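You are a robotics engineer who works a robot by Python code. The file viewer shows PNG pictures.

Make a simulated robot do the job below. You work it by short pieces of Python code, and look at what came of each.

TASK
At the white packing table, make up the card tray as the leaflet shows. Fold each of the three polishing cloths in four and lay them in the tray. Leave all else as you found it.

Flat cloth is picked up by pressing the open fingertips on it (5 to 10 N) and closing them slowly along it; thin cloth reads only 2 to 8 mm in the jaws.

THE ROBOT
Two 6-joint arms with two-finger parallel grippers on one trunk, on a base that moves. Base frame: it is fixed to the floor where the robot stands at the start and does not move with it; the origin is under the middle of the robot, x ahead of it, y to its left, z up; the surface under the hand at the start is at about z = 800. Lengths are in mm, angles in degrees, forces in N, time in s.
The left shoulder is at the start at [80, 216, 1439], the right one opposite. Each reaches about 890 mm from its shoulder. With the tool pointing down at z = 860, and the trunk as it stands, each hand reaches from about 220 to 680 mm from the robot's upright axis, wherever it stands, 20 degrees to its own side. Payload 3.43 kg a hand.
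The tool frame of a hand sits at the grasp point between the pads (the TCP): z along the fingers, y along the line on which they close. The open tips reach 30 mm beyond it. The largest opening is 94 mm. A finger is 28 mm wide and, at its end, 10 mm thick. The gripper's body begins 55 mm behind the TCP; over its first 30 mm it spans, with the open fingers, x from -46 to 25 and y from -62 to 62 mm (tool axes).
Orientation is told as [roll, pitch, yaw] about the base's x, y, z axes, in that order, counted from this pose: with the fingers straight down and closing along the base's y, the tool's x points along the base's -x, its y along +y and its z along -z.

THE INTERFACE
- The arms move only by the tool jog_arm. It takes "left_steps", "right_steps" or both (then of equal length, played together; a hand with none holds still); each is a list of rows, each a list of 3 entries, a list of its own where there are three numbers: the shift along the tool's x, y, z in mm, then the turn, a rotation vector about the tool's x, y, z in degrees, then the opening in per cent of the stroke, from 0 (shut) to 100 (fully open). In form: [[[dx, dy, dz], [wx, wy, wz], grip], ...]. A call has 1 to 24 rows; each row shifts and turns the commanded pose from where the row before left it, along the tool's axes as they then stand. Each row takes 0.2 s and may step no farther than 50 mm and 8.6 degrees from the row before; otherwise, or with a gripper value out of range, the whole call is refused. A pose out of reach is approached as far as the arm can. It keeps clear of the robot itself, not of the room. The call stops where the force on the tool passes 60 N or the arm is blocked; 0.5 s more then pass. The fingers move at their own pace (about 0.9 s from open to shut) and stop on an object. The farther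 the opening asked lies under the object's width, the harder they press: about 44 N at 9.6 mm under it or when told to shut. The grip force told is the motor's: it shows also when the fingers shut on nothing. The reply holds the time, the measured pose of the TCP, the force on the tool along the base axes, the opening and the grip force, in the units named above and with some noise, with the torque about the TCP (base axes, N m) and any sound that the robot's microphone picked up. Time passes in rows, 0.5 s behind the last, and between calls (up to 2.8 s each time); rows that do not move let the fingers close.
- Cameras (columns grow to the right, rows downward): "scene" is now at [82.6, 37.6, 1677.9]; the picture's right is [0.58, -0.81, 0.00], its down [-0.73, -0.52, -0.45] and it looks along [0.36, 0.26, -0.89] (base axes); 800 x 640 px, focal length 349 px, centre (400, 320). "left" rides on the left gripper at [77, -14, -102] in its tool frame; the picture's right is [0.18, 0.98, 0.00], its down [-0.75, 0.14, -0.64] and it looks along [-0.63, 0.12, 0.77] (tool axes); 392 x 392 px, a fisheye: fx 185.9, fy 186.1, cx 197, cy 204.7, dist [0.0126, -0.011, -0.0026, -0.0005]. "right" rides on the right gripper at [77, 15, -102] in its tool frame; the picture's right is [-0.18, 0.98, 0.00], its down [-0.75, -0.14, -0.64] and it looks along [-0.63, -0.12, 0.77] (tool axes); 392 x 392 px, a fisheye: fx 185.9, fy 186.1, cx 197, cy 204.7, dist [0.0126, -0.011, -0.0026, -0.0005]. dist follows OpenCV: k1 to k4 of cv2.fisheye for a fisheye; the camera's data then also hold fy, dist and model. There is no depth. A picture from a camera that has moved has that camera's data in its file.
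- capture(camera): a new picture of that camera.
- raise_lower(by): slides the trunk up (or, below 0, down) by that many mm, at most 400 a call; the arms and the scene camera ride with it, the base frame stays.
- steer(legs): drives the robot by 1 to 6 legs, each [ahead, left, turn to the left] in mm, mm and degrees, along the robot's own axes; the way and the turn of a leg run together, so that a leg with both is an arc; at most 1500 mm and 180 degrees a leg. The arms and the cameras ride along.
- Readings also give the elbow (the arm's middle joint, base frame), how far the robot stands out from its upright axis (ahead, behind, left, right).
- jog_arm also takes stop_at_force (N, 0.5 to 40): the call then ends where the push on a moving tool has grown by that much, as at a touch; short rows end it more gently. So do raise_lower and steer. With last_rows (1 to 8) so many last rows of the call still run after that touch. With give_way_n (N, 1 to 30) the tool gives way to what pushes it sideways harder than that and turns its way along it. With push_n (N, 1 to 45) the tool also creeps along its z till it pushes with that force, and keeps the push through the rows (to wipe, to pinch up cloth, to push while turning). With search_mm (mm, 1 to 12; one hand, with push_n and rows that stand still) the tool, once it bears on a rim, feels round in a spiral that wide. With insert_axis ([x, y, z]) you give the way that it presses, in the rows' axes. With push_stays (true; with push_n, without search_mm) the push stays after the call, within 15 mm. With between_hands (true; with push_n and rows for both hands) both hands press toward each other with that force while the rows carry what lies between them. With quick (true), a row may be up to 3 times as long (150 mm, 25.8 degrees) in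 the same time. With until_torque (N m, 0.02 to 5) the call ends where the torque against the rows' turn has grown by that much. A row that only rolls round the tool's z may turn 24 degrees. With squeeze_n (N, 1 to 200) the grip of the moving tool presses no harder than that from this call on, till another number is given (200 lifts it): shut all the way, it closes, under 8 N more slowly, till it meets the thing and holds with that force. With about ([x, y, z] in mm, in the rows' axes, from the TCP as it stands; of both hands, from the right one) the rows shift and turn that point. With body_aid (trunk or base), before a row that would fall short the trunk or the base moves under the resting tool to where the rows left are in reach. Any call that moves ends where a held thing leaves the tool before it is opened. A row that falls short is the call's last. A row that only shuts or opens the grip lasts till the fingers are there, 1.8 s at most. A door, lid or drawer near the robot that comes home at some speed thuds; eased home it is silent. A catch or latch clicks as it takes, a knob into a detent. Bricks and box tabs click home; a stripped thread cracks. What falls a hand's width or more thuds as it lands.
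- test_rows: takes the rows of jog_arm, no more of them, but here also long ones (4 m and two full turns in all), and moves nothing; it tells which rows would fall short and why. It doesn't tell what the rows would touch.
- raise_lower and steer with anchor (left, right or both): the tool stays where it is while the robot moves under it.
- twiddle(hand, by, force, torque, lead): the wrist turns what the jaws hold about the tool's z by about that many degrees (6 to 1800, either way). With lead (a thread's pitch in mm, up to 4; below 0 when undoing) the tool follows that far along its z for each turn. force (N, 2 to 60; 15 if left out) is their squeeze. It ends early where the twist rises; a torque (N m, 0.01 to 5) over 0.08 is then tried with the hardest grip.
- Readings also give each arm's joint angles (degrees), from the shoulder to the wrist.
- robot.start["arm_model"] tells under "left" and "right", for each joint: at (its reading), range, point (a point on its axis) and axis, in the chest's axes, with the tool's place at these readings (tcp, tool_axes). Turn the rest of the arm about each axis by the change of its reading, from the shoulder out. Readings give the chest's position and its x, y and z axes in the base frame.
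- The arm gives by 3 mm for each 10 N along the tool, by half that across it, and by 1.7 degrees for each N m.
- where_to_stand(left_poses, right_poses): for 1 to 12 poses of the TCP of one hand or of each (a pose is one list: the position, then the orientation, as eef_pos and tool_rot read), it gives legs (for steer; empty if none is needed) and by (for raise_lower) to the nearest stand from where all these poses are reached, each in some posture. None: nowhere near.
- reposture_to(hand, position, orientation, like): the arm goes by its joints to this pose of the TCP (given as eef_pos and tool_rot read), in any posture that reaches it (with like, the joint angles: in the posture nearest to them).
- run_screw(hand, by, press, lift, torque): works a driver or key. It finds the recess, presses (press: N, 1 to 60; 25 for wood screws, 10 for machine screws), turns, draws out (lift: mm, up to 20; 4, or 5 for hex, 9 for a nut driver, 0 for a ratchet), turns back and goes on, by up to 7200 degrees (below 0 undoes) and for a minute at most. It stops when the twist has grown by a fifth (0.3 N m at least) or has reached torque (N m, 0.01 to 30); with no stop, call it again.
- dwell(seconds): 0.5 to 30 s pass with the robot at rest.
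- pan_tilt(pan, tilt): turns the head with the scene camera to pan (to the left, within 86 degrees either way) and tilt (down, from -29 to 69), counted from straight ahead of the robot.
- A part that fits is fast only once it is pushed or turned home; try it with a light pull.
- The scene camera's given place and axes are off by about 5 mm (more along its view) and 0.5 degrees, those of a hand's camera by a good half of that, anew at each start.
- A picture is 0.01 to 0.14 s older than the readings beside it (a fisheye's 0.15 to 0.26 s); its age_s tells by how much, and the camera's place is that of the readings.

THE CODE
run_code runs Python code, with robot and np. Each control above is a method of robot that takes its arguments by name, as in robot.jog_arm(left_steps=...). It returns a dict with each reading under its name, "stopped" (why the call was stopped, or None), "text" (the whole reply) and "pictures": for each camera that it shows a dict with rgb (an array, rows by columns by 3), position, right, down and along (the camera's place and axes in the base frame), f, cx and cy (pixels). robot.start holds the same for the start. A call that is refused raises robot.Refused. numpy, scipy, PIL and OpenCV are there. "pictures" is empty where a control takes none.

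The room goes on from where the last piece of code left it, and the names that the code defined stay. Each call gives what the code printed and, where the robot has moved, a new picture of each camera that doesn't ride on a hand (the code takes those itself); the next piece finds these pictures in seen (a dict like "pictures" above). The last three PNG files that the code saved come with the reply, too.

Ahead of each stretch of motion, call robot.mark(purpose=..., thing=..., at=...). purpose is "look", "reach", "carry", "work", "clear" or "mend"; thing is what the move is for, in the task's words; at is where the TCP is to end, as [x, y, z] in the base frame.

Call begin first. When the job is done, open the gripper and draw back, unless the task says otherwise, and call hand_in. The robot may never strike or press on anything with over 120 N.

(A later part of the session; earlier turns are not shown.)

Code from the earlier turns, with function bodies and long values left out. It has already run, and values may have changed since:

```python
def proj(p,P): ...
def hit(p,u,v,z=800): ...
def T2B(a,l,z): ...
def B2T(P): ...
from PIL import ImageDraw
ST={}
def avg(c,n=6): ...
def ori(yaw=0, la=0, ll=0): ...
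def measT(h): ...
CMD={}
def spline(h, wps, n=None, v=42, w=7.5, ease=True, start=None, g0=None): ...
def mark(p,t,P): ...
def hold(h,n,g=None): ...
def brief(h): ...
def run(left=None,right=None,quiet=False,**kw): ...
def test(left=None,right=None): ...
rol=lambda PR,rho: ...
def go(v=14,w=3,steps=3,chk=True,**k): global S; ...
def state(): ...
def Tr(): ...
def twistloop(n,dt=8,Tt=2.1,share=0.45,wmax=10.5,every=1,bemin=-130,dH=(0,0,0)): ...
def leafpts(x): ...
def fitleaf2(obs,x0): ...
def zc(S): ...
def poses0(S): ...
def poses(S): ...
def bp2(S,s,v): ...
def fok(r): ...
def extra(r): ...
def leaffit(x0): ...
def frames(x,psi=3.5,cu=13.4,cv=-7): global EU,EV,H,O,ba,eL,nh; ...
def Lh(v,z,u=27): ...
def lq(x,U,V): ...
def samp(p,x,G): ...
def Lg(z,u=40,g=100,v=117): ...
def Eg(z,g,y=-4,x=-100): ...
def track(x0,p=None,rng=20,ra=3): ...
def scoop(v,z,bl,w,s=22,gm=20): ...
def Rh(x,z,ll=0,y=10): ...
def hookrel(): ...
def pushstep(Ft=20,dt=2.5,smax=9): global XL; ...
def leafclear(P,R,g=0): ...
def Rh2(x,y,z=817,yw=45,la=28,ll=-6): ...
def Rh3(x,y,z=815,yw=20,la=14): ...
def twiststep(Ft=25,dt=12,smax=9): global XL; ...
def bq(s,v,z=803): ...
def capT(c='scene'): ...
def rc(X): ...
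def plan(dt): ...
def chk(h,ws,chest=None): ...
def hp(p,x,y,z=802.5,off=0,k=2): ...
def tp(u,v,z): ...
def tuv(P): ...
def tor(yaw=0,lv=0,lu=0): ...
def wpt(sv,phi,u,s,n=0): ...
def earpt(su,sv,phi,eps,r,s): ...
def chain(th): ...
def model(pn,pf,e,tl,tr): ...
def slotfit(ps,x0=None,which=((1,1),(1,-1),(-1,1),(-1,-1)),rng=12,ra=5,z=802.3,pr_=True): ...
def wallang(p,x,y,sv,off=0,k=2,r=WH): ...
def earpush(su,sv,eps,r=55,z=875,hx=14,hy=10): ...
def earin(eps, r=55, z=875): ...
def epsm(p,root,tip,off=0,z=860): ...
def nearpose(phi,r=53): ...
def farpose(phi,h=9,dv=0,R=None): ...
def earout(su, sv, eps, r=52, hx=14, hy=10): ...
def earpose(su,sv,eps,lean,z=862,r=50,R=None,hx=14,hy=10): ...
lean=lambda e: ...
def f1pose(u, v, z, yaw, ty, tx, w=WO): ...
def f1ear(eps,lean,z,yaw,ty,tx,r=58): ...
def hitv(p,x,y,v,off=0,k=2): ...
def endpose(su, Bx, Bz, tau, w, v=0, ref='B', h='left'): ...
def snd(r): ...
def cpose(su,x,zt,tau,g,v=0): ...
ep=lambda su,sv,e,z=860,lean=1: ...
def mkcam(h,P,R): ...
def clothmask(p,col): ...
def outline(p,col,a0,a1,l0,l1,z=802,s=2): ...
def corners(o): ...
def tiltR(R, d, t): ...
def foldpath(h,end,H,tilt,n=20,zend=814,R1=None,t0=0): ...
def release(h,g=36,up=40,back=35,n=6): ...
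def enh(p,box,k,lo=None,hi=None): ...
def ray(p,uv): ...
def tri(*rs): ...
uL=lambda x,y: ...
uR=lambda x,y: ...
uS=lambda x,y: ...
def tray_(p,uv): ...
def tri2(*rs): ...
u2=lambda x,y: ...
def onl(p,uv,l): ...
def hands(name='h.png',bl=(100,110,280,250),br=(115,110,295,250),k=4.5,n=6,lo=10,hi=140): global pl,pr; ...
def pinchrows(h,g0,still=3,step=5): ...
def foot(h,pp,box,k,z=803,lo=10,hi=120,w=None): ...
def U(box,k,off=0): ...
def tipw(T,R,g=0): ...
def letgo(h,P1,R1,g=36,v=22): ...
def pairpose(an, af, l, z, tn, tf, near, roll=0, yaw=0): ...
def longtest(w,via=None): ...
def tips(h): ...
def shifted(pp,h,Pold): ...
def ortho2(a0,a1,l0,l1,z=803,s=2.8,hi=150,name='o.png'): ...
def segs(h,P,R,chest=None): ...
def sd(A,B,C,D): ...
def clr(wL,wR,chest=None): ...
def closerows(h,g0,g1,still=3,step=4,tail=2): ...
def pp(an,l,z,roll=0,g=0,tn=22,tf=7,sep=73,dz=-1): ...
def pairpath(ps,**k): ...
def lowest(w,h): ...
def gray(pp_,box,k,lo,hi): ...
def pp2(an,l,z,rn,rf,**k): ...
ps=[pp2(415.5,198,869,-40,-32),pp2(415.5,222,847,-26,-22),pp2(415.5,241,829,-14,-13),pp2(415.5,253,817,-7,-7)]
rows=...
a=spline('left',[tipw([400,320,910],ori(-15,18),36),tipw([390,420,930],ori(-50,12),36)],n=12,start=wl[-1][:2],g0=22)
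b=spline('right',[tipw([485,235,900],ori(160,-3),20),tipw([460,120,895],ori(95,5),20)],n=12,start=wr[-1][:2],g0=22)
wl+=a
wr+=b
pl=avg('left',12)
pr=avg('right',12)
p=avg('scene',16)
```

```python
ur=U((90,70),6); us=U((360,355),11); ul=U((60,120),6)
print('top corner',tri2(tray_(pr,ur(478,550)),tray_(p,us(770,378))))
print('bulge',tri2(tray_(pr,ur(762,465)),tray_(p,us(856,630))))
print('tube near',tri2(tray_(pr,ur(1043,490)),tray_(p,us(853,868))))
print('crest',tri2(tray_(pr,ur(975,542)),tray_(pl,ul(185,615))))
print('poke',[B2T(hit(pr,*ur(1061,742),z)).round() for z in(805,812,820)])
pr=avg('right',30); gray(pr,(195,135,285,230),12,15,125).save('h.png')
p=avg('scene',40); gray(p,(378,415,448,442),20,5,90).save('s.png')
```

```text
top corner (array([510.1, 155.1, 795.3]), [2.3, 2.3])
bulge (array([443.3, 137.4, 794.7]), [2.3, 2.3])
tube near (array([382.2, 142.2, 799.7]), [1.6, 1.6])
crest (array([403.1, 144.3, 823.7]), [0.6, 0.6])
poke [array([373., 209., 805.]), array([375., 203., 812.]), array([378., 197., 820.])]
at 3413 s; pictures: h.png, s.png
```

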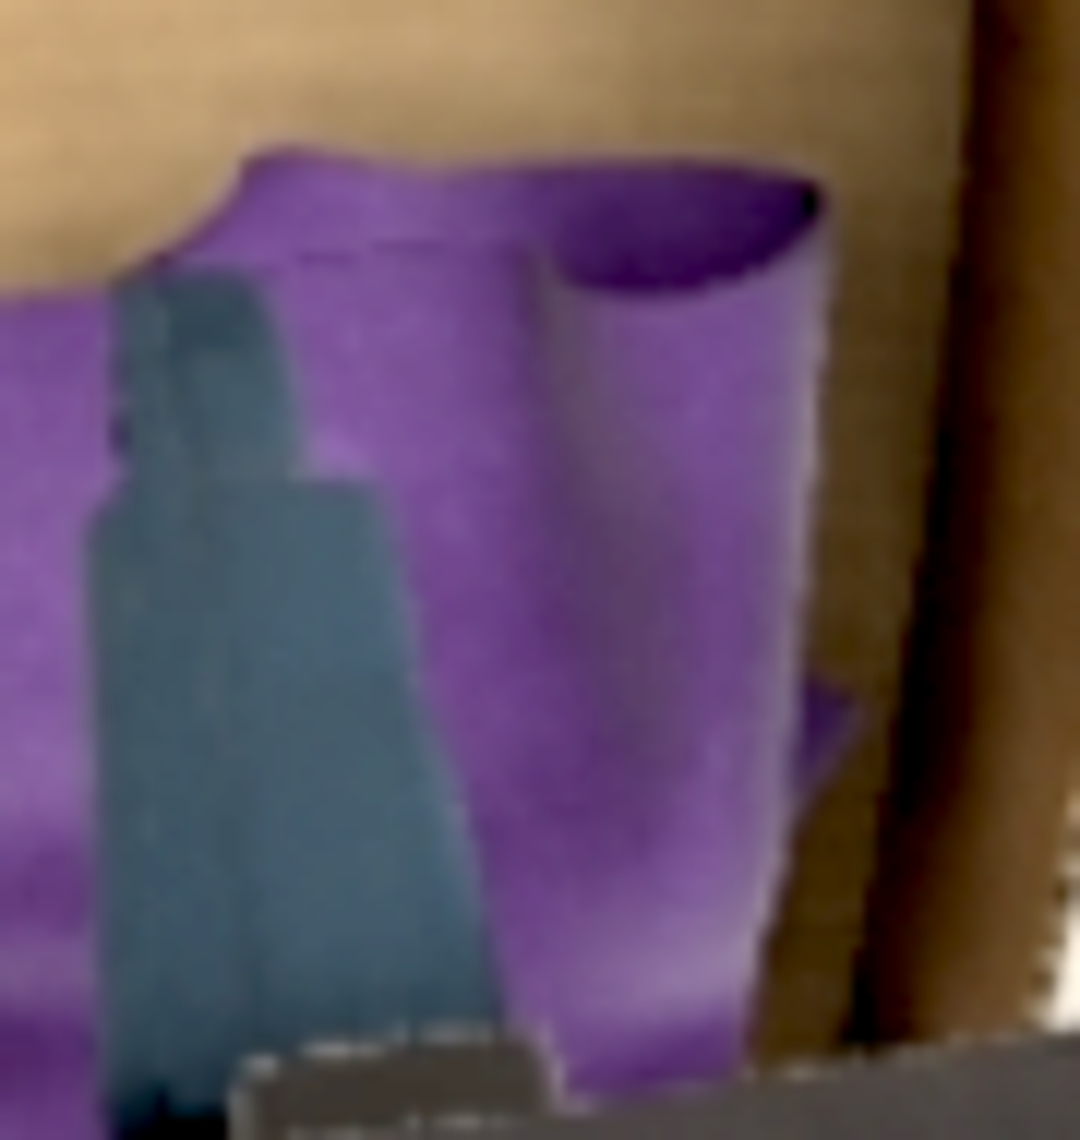

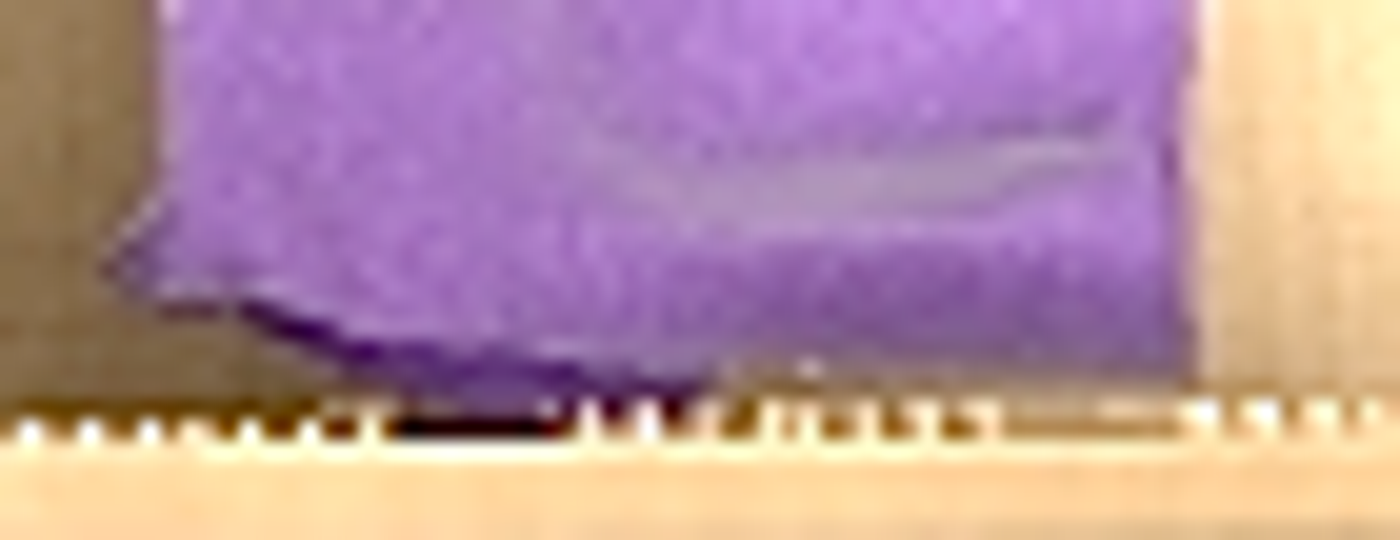

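```python
mark('mend','purple polishing cloth (hidden layers bunched, reopen it)',[406,160,841])
RLp=ori(-90,-12)
wl=spline('left',[tipw([400,290,915],ori(-78,0),44),tipw([403,180,885],ori(-90,-10),44),tipw([401,161,848],RLp,44)],v=30)
wr=spline('right',[tipw([450,0,900],ori(90,3),40)],n=len(wl)-3); wr+=[wr[-1]]*3
print(len(wl),chk('left',wl)[-1]); assert test(wl,wr); run(wl,wr)
pl=avg('left',12); pr=avg('right',12)
foot('left',pl,(110,90,290,250),6,z=812,lo=5,hi=110).save('h.png'); gray(pr,(150,130,300,250),7,5,125).save('o.png')
```

```text
11 [-42.  15.  65.   8. -90. -48.   0.]
left P [407.4 162.2 877.5] cmd-meas [-0.1 -1.2 -0.2] z [-0.2  -0.   -0.98] F [1.5 2.5 1.1] w 41.6 gf 0.1 J [-41.9, 15.1, 0.0, 65.8, 8.0, -89.6, -48.5]
right P [4.481e+02 8.000e-01 9.303e+02] cmd-meas [ 0.3 -0.8 -0.3] z [ 0.05  0.   -1.  ] F [ 1.   0.7 -1.4] w 37.4 gf 0.0 J [4.2, -6.4, 0.0, 102.0, 0.3, -92.7, -94.7]
at 3416 s; pictures: scene, h.png, o.png
```

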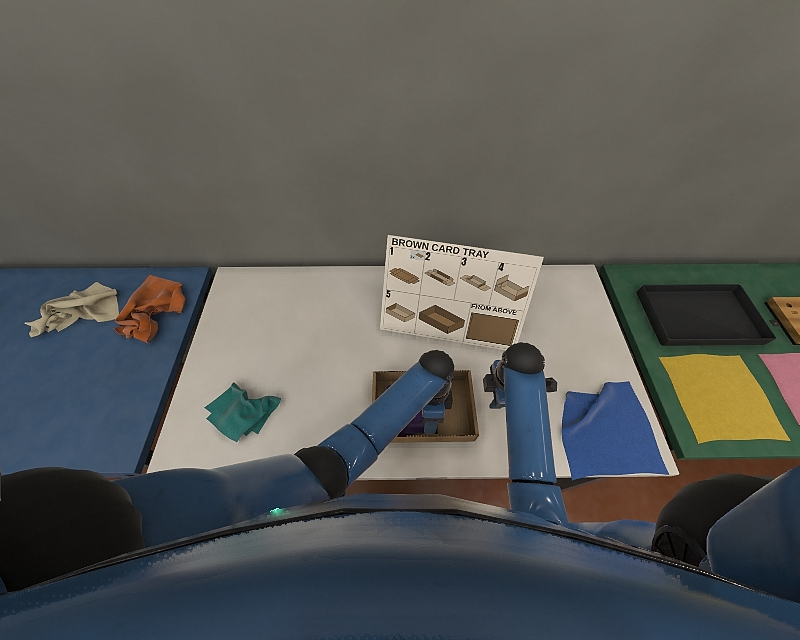

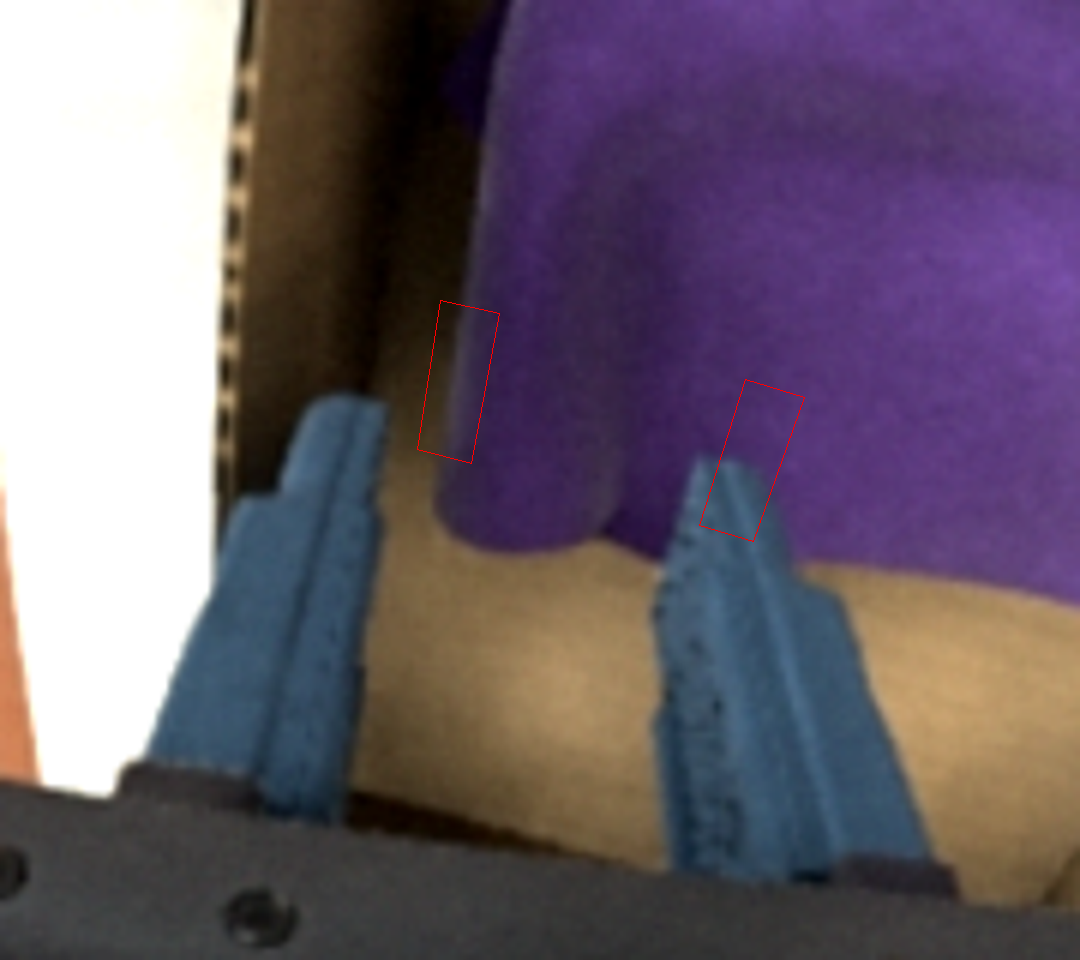

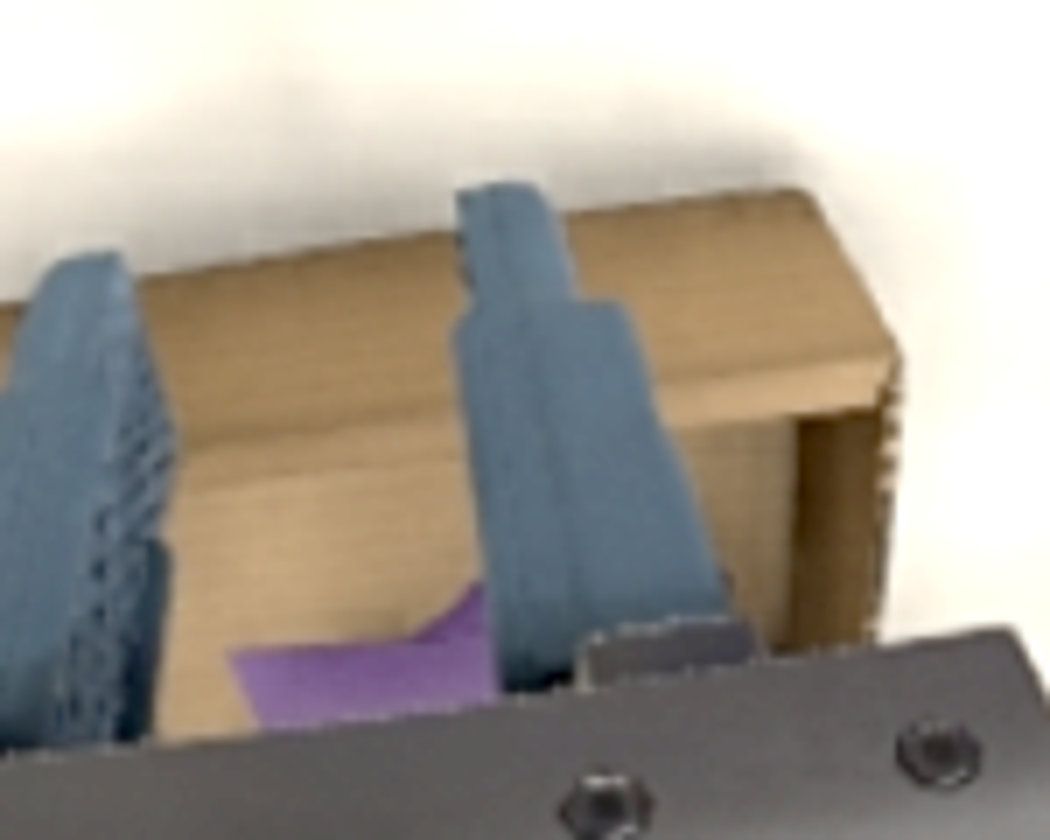

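```python
run(spline('left',[tipw([399,161,813.5],RLp,42)],v=12),quiet=True); print(brief('left'))
ws=[tipw([398.5,161,813.5-3.5*min(1,(42-g)/30)],RLp,g) for g in(36,30,24,18,12,6,0,0,0,0)]
run(ws)
pl=avg('left',8); gray(pl,(110,90,290,250),6,5,110).save('h.png')
```

```text
l P[405.8 162.5 842.9] F[0.8 2.5 1.9] T[-0.47 -0.11  0.1 ]
left P [405.8 161.7 841.3] cmd-meas [-1.  -0.7 -2. ] z [-0.21 -0.   -0.98] F [0.2 2.5 6.3] w 2.4 gf 43.8 J [-41.9, 17.6, 0.0, 55.2, 8.3, -81.7, -49.6]
at 3431 s; pictures: scene, h.png
```

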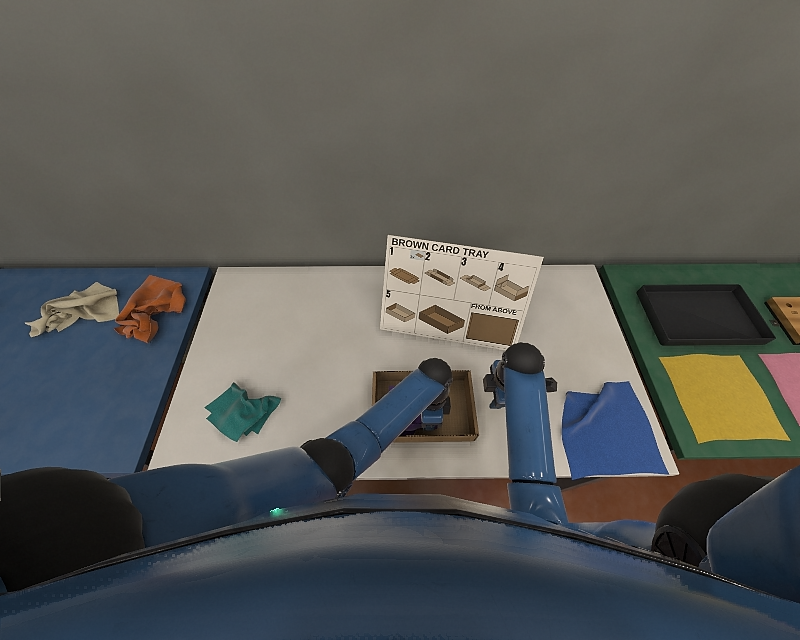

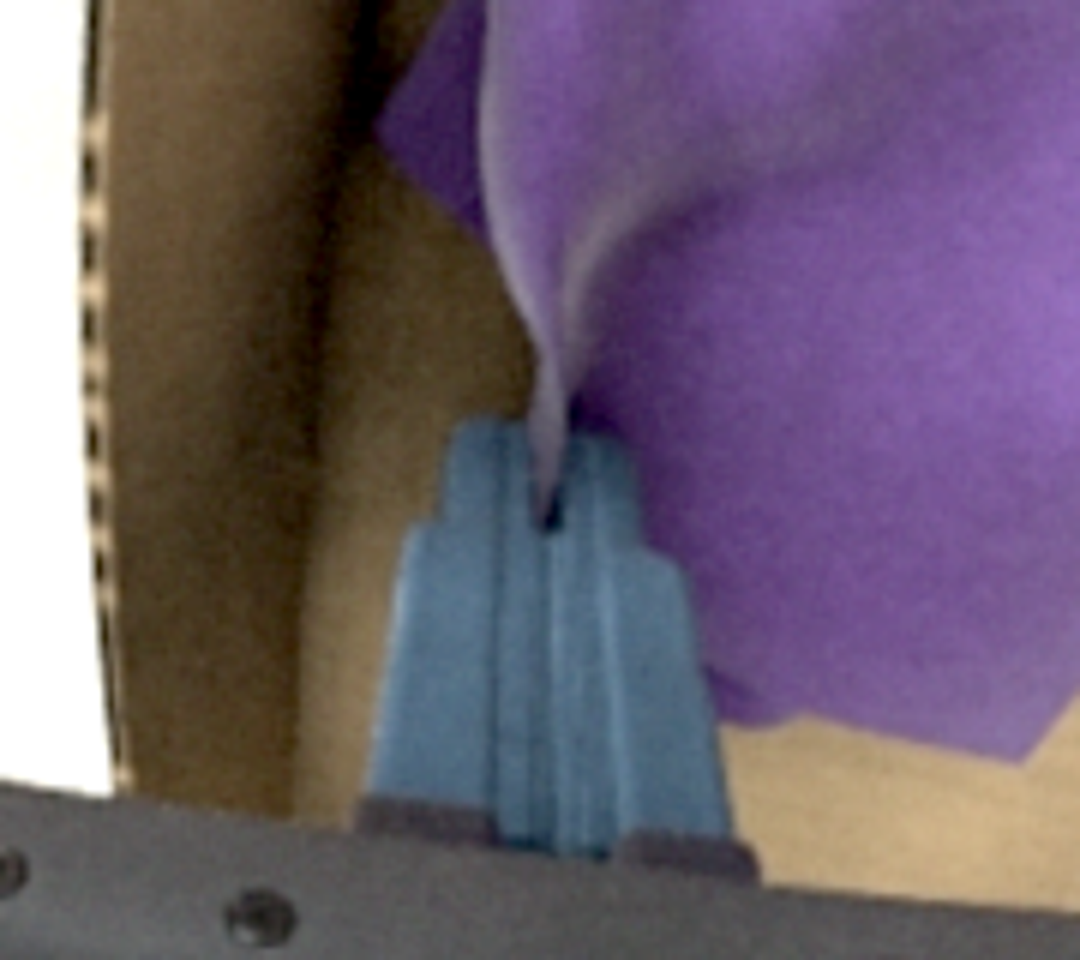

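```python
mark('mend','purple polishing cloth (open the top half)',[440,350,935])
wl=spline('left',[tipw([404,175,855],ori(-85,-8)),tipw([425,225,900],ori(-55,0)),tipw([445,290,915],ori(-10,5)),tipw([445,350,905],ori(30,8))],v=18)
wr=hold('right',4)+spline('right',[tipw([425,120,900],ori(90,-3),40)],n=len(wl)-4)
print(len(wl),chk('left',wl)[[0,-1]]); assert test(wl,wr); run(wl,wr)
pl=avg('left',10); pr=avg('right',10)
gray(pr,(100,100,320,260),6,5,125).save('h.png'); gray(pl,(90,80,310,260),6,5,125).save('o.png')
p=avg('scene',16); enh(p,(340,355,470,455),11,5,130).save('s.png')
```

```text
20 [[-42.  17.  58.   8. -83. -48.   0.]
 [-20.  -8. 104.  -3. -88.  50.   0.]]
left P [440.5 351.3 935.5] cmd-meas [ 0.3 -1.3 -0.8] z [ 0.14  0.   -0.99] F [2.2 1.1 1.2] w 2.4 gf 43.4 J [-19.8, -8.1, 0.0, 104.2, -2.8, -88.5, 49.9]
right P [426. 120. 930.] cmd-meas [ 0.6  0.  -0. ] z [-0.05  0.   -1.  ] F [ 1.3 -2.6 -0.8] w 37.4 gf 0.0 J [-17.1, -4.7, 0.0, 100.2, 0.9, -98.1, -73.3]
at 3435 s; pictures: scene, h.png, o.png, s.png
```

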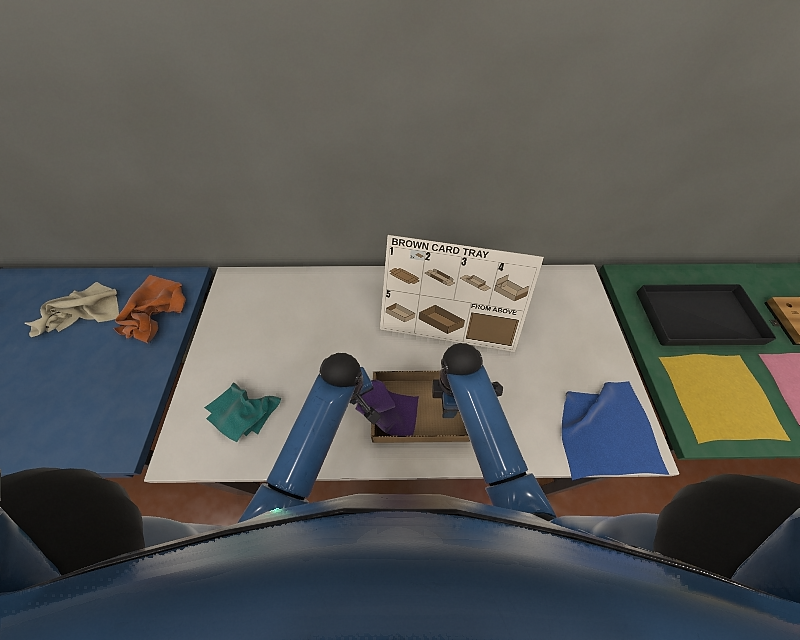

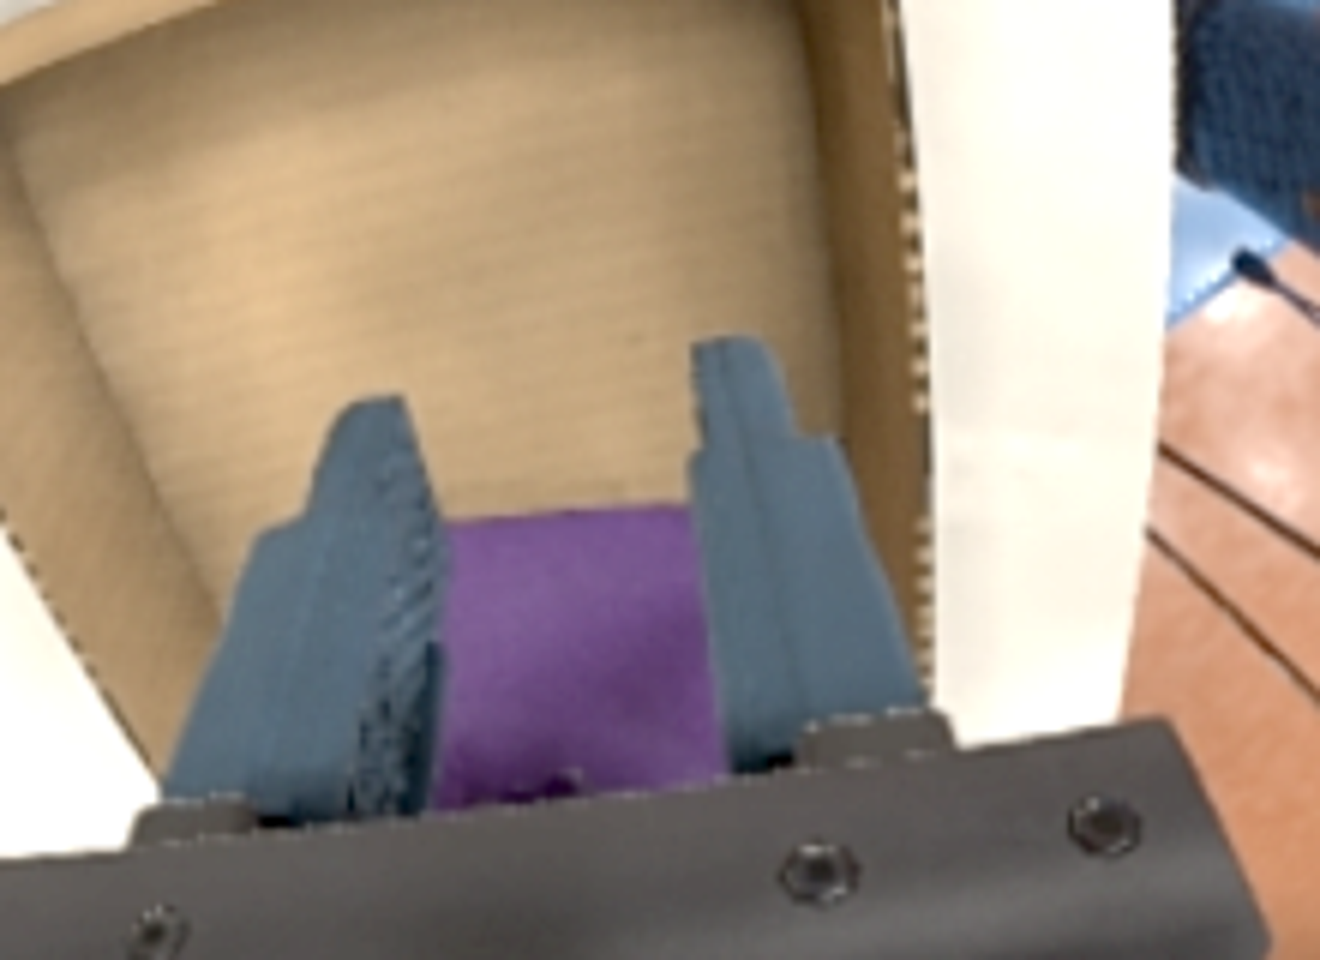

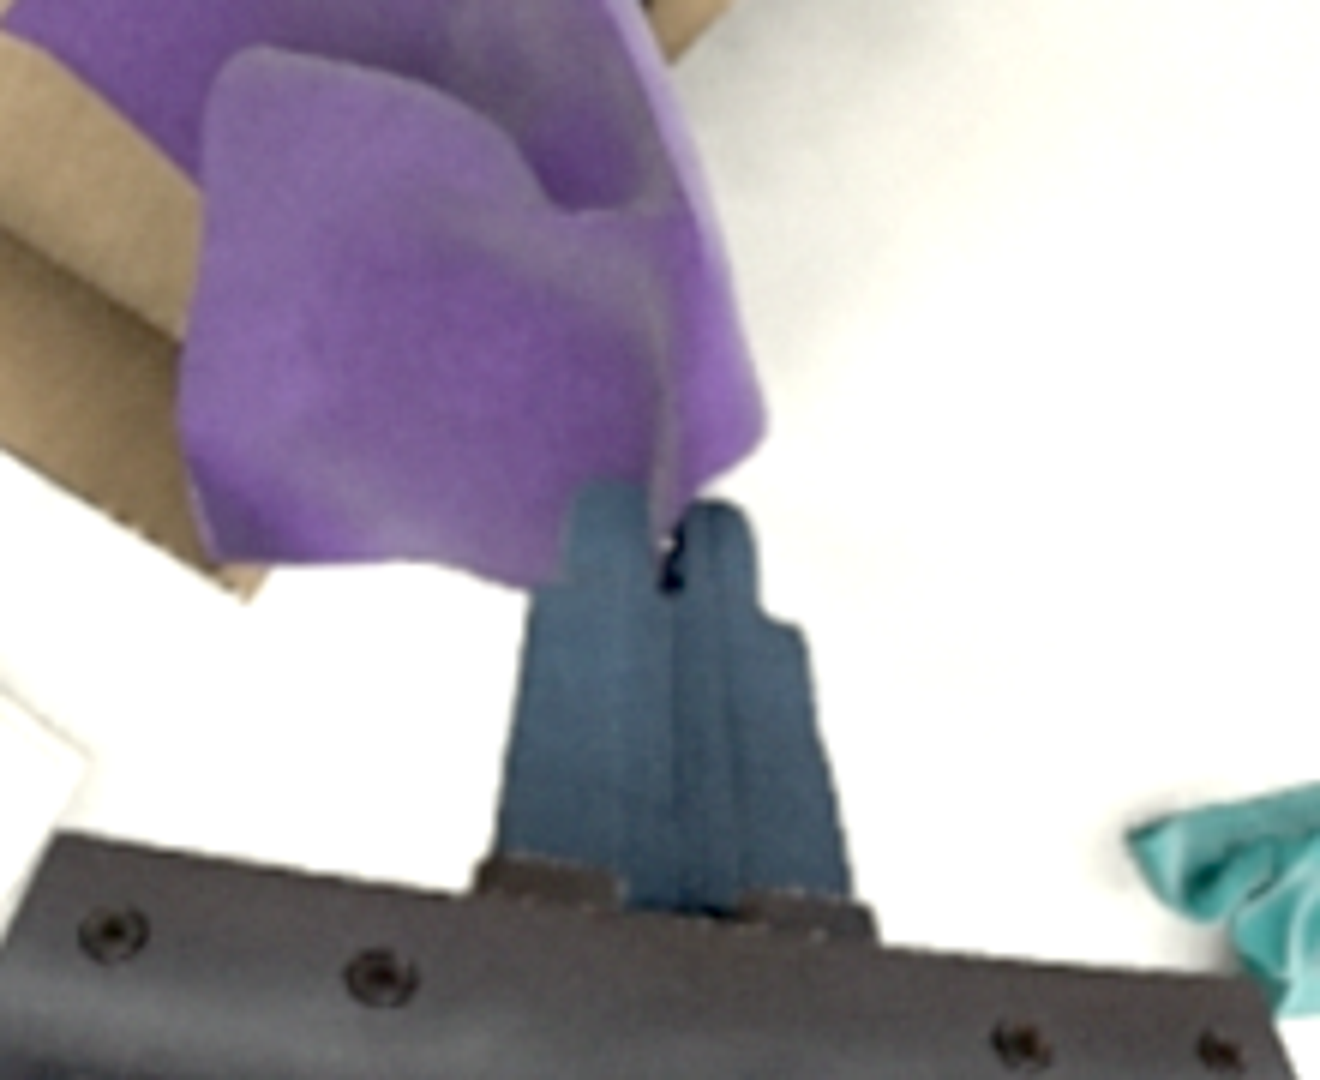

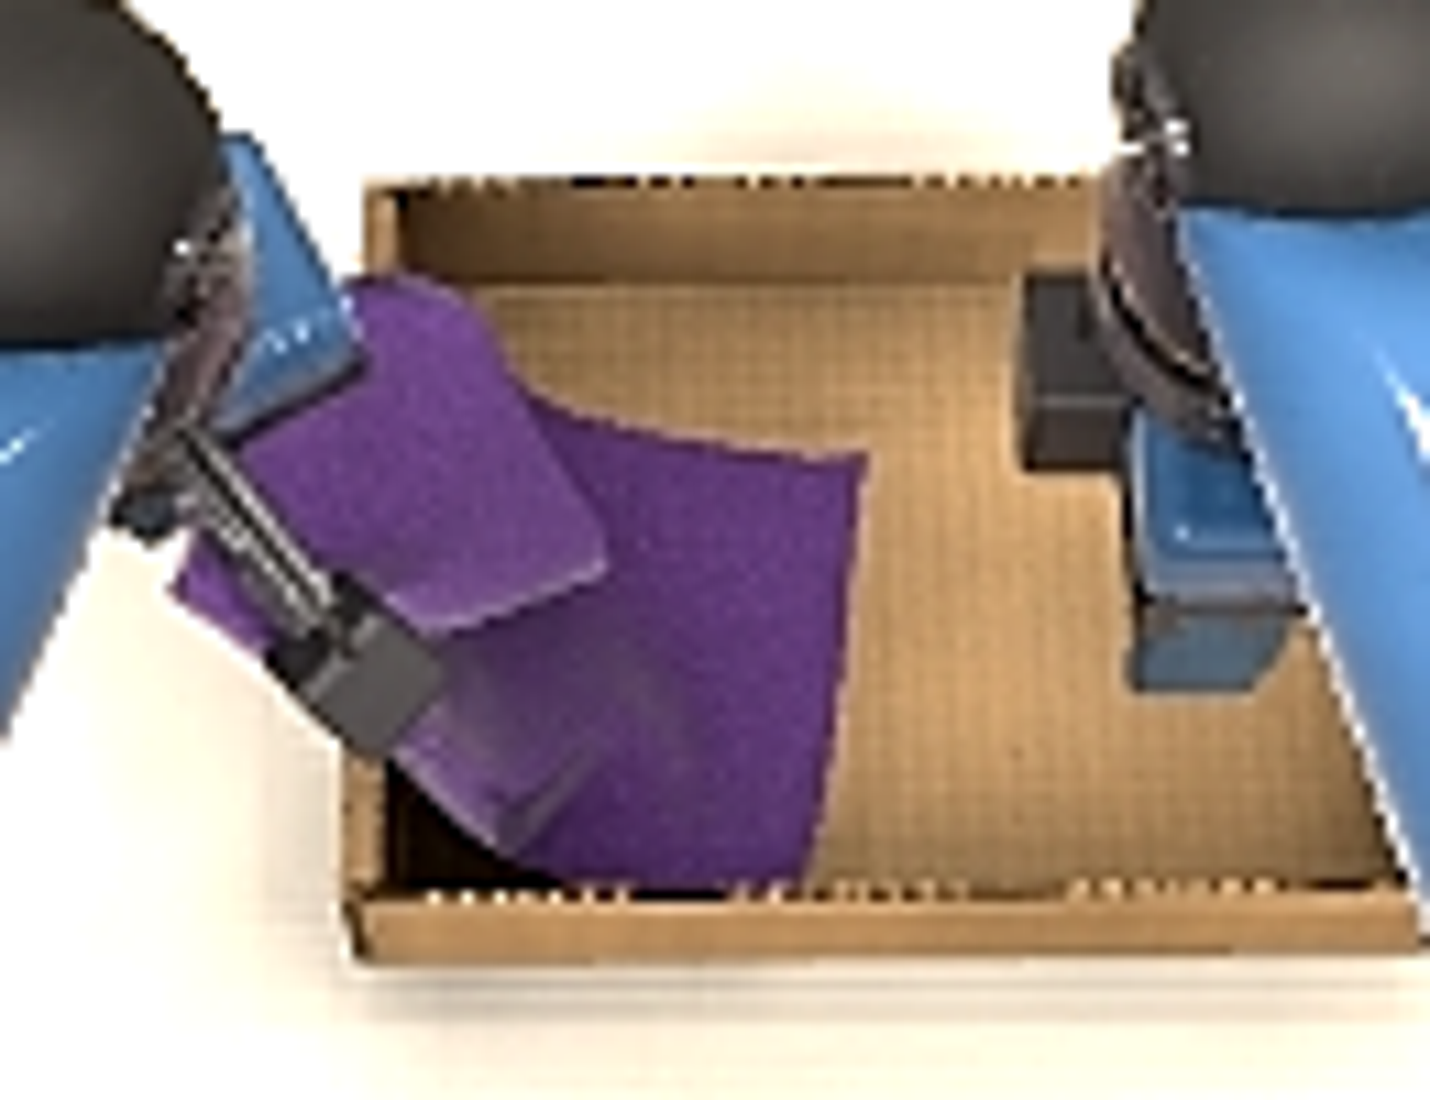

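```python
mark('mend','purple polishing cloth (slide the lower half off the wall)',[445,218,837])
Rr=ori(84)
wr=spline('right',[tipw([421,195,868],Rr,36),tipw([420,218,830],Rr,36),tipw([420,218,809],Rr,36)],v=22)
assert test(None,wr); run(None,wr)
P,R=CMD['right']; r=run(None,hold('right',2)+[(P+[d,0,0],R,36) for d in(3,9,16,22,26)],push_n=4)
Rr=ori(84,-8)
wr=spline('right',[tipw([443,218,828],ori(84,-2),40),tipw([415,216,838],Rr,40)],v=14); run(None,wr)
pr=avg('right',10)
def foot(h,pp_,box,k,z=803,lo=5,hi=120,w=None):
    I=gray(pp_,box,k,lo,hi); d=ImageDraw.Draw(I); P,R=measT(h); P=P+30*R[:,2]; w=(ST[h+'_grip_width'] if w is None else w)/2
    for sg in(-1,1):
        q=[proj(pp_,T2B(*np.r_[(P+R[:,0]*x+R[:,1]*sg*y)[:2],z])) for x,y in((-14,w),(14,w),(14,w+10),(-14,w+10),(-14,w))]
        d.line([((u-box[0]+.5)*k,(v-box[1]+.5)*k) for u,v in q],fill=(255,0,0),width=1)
    return I
foot('right',pr,(100,100,310,260),6,z=808).save('h.png')
p=avg('scene',10); enh(p,(340,355,470,455),11,5,130).save('s.png')
```

```text
right P [420.  218.8 839. ] cmd-meas [-0.  -0.8  0. ] z [-0.  0. -1.] F [ 0.8 -0.6  0.1] w 33.6 gf 0.0 J [-33.2, 2.2, 0.0, 76.1, 0.2, -78.3, -51.4]
right P [444.9 218.5 835.9] cmd-meas [0. 0. 0.] z [-0.  0. -1.] F [-1.3 -0.4  2.2] w 33.6 gf 0.0 J [-31.1, 6.1, 0.0, 70.7, 0.2, -76.9, -53.5]
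right P [419.7 215.6 866.1] cmd-meas [-0.5  0.4  1.6] z [-0.14 -0.   -0.99] F [ 0.3 -2.1 -1. ] w 37.4 gf 0.1 J [-30.7, 4.8, 0.0, 77.8, 3.9, -89.5, -53.6]
at 3441 s; pictures: scene, h.png, s.png
```

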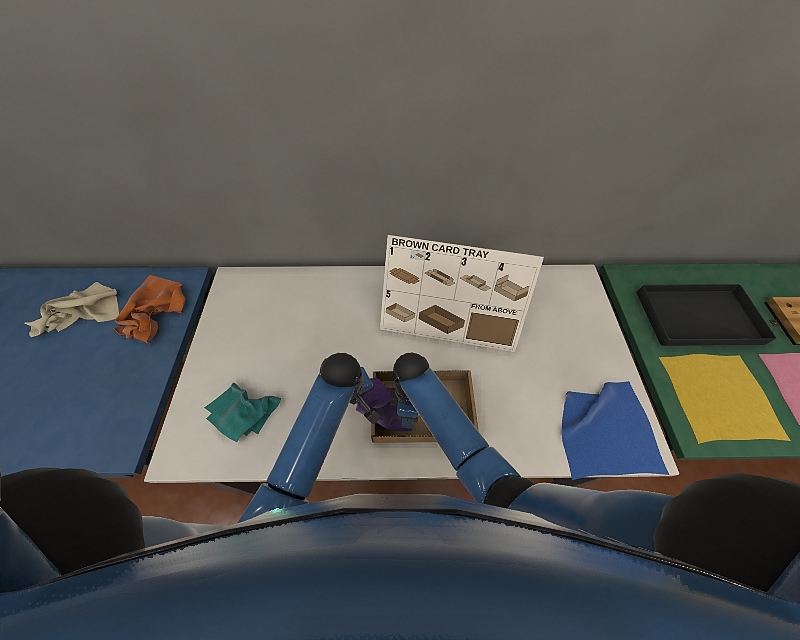

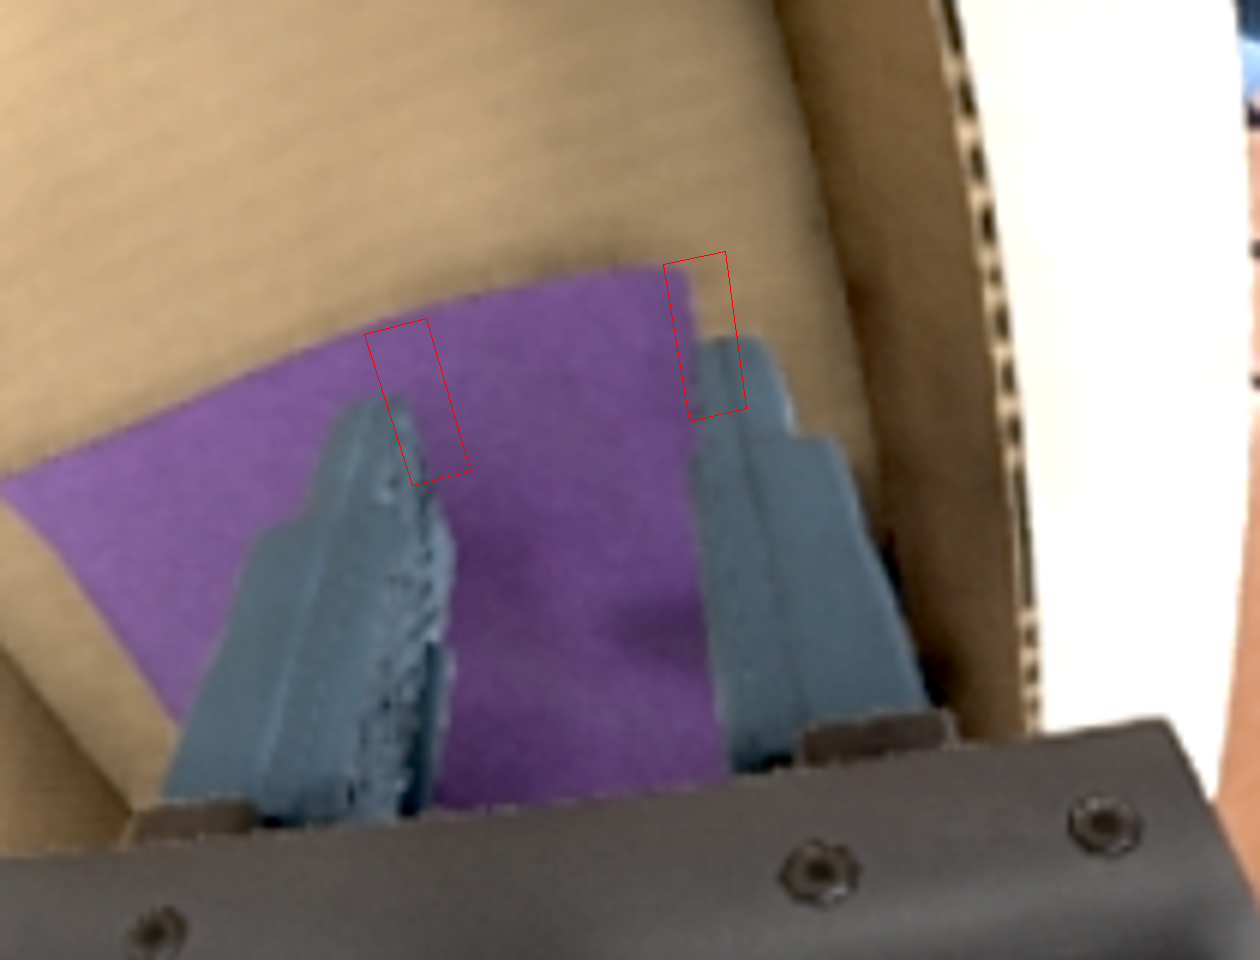

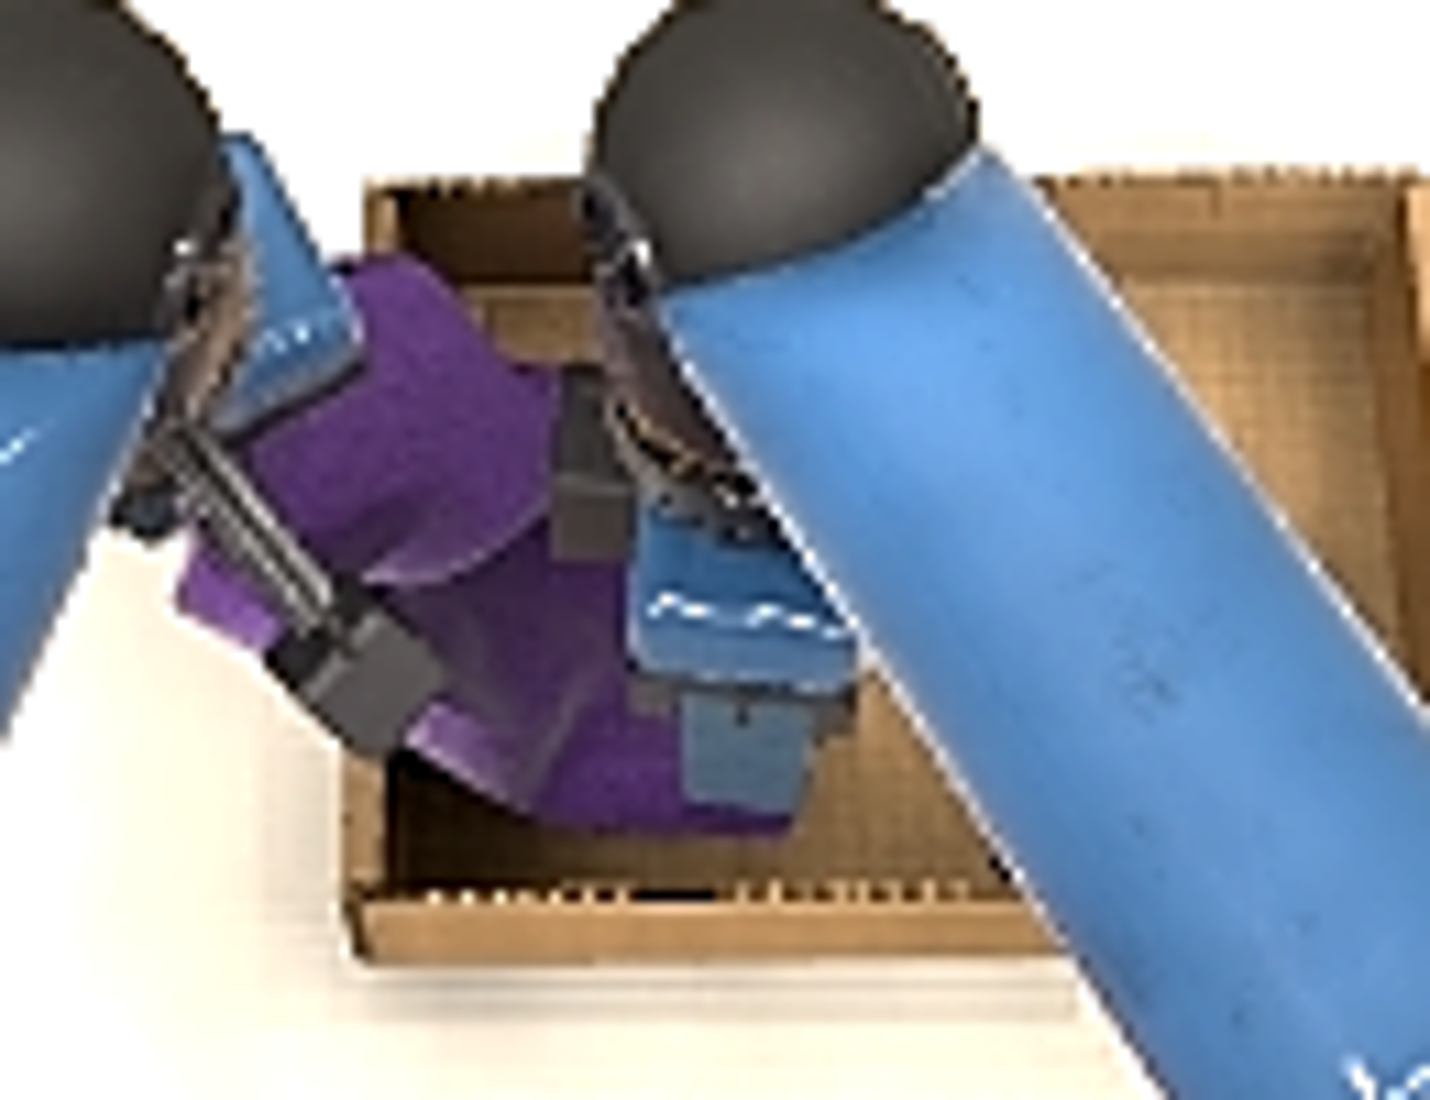

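```python
ur=U((100,100),6)
print([B2T(hit(pr,*ur(*q),806)).round(1) for q in((688,272),(698,340),(0,492))],[B2T(hit(pr,*ur(*q),803)).round(1) for q in((835,260),(878,470))],B2T(hit(pr,*ur(1020,560),864)).round(1))
Rr=ori(88,3)
mark('mend','purple polishing cloth (pinch the lower fold end)',[405,218,836])
run(None,spline('right',[tipw([408,218,822],ori(87,0),32),tipw([406.5,218,808.5],Rr,32)],v=10))
r=run(None,closerows('right',32,0,3,4,3),push_n=8)
pr=avg('right',10); gray(pr,(120,110,280,230),8,5,120).save('h.png')
```

```text
[array([392. , 207.1, 806. ]), array([393.4, 218.9, 806. ]), array([512.6, 200.1, 806. ])] [array([367.6, 213.8, 803. ]), array([367. , 256.1, 803. ])] [366. 234. 864.]
right P [405.9 217.4 836.4] cmd-meas [-0.9  0.6  2.1] z [ 0.05 -0.   -1.  ] F [-0.2 -2.1 -0.9] w 30.4 gf 0.0 J [-35.6, -1.0, 0.0, 79.2, -2.0, -76.0, -51.7]
right P [406.2 218.  835.6] cmd-meas [ 0.2  0.4 -2.6] z [ 0.06  0.   -1.  ] F [-0.6 -2.4  8.6] w 8.4 gf 15.5 J [-35.7, -1.2, 0.0, 79.2, -2.1, -75.0, -51.8]
at 3451 s; pictures: scene, h.png
```

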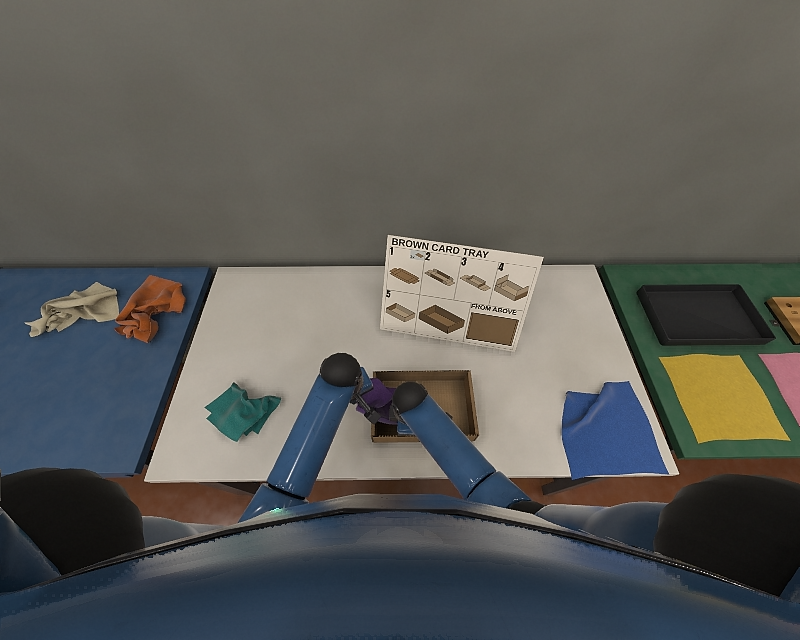

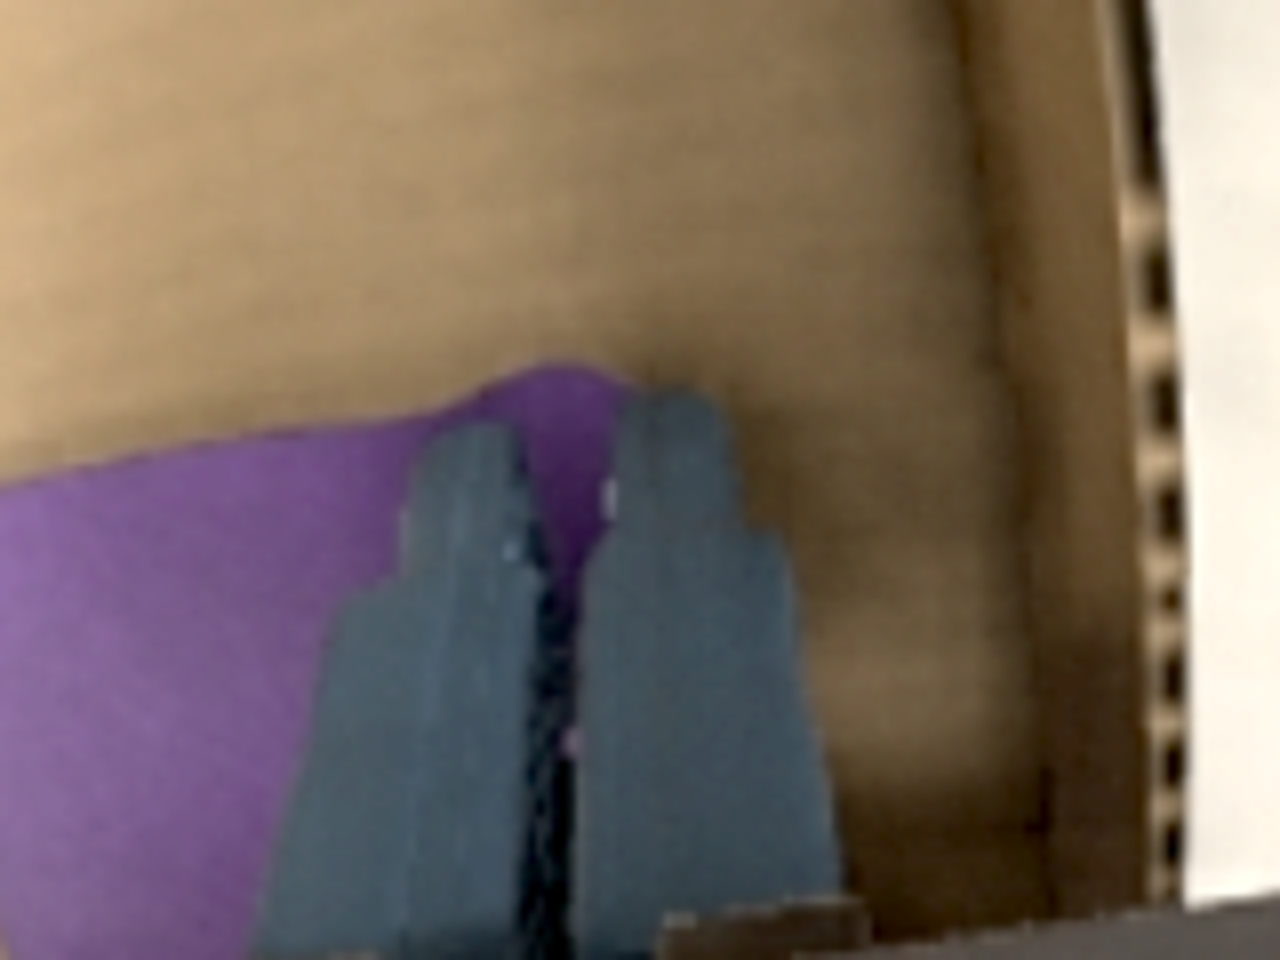

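```python
r=run(None,hold('right',4,0)); print(extra(r))
pr=avg('right',10); gray(pr,(150,130,250,205),12,5,120).save('h.png')
```

```text
right P [406.2 218.  835.6] cmd-meas [ 0.2  0.4 -2.6] z [ 0.06  0.   -1.  ] F [-0.6 -2.3  8.5] w 8.4 gf 15.7 J [-35.7, -1.2, 0.0, 79.2, -2.1, -75.0, -51.8]
[]
at 3452 s; pictures: scene, h.png
```

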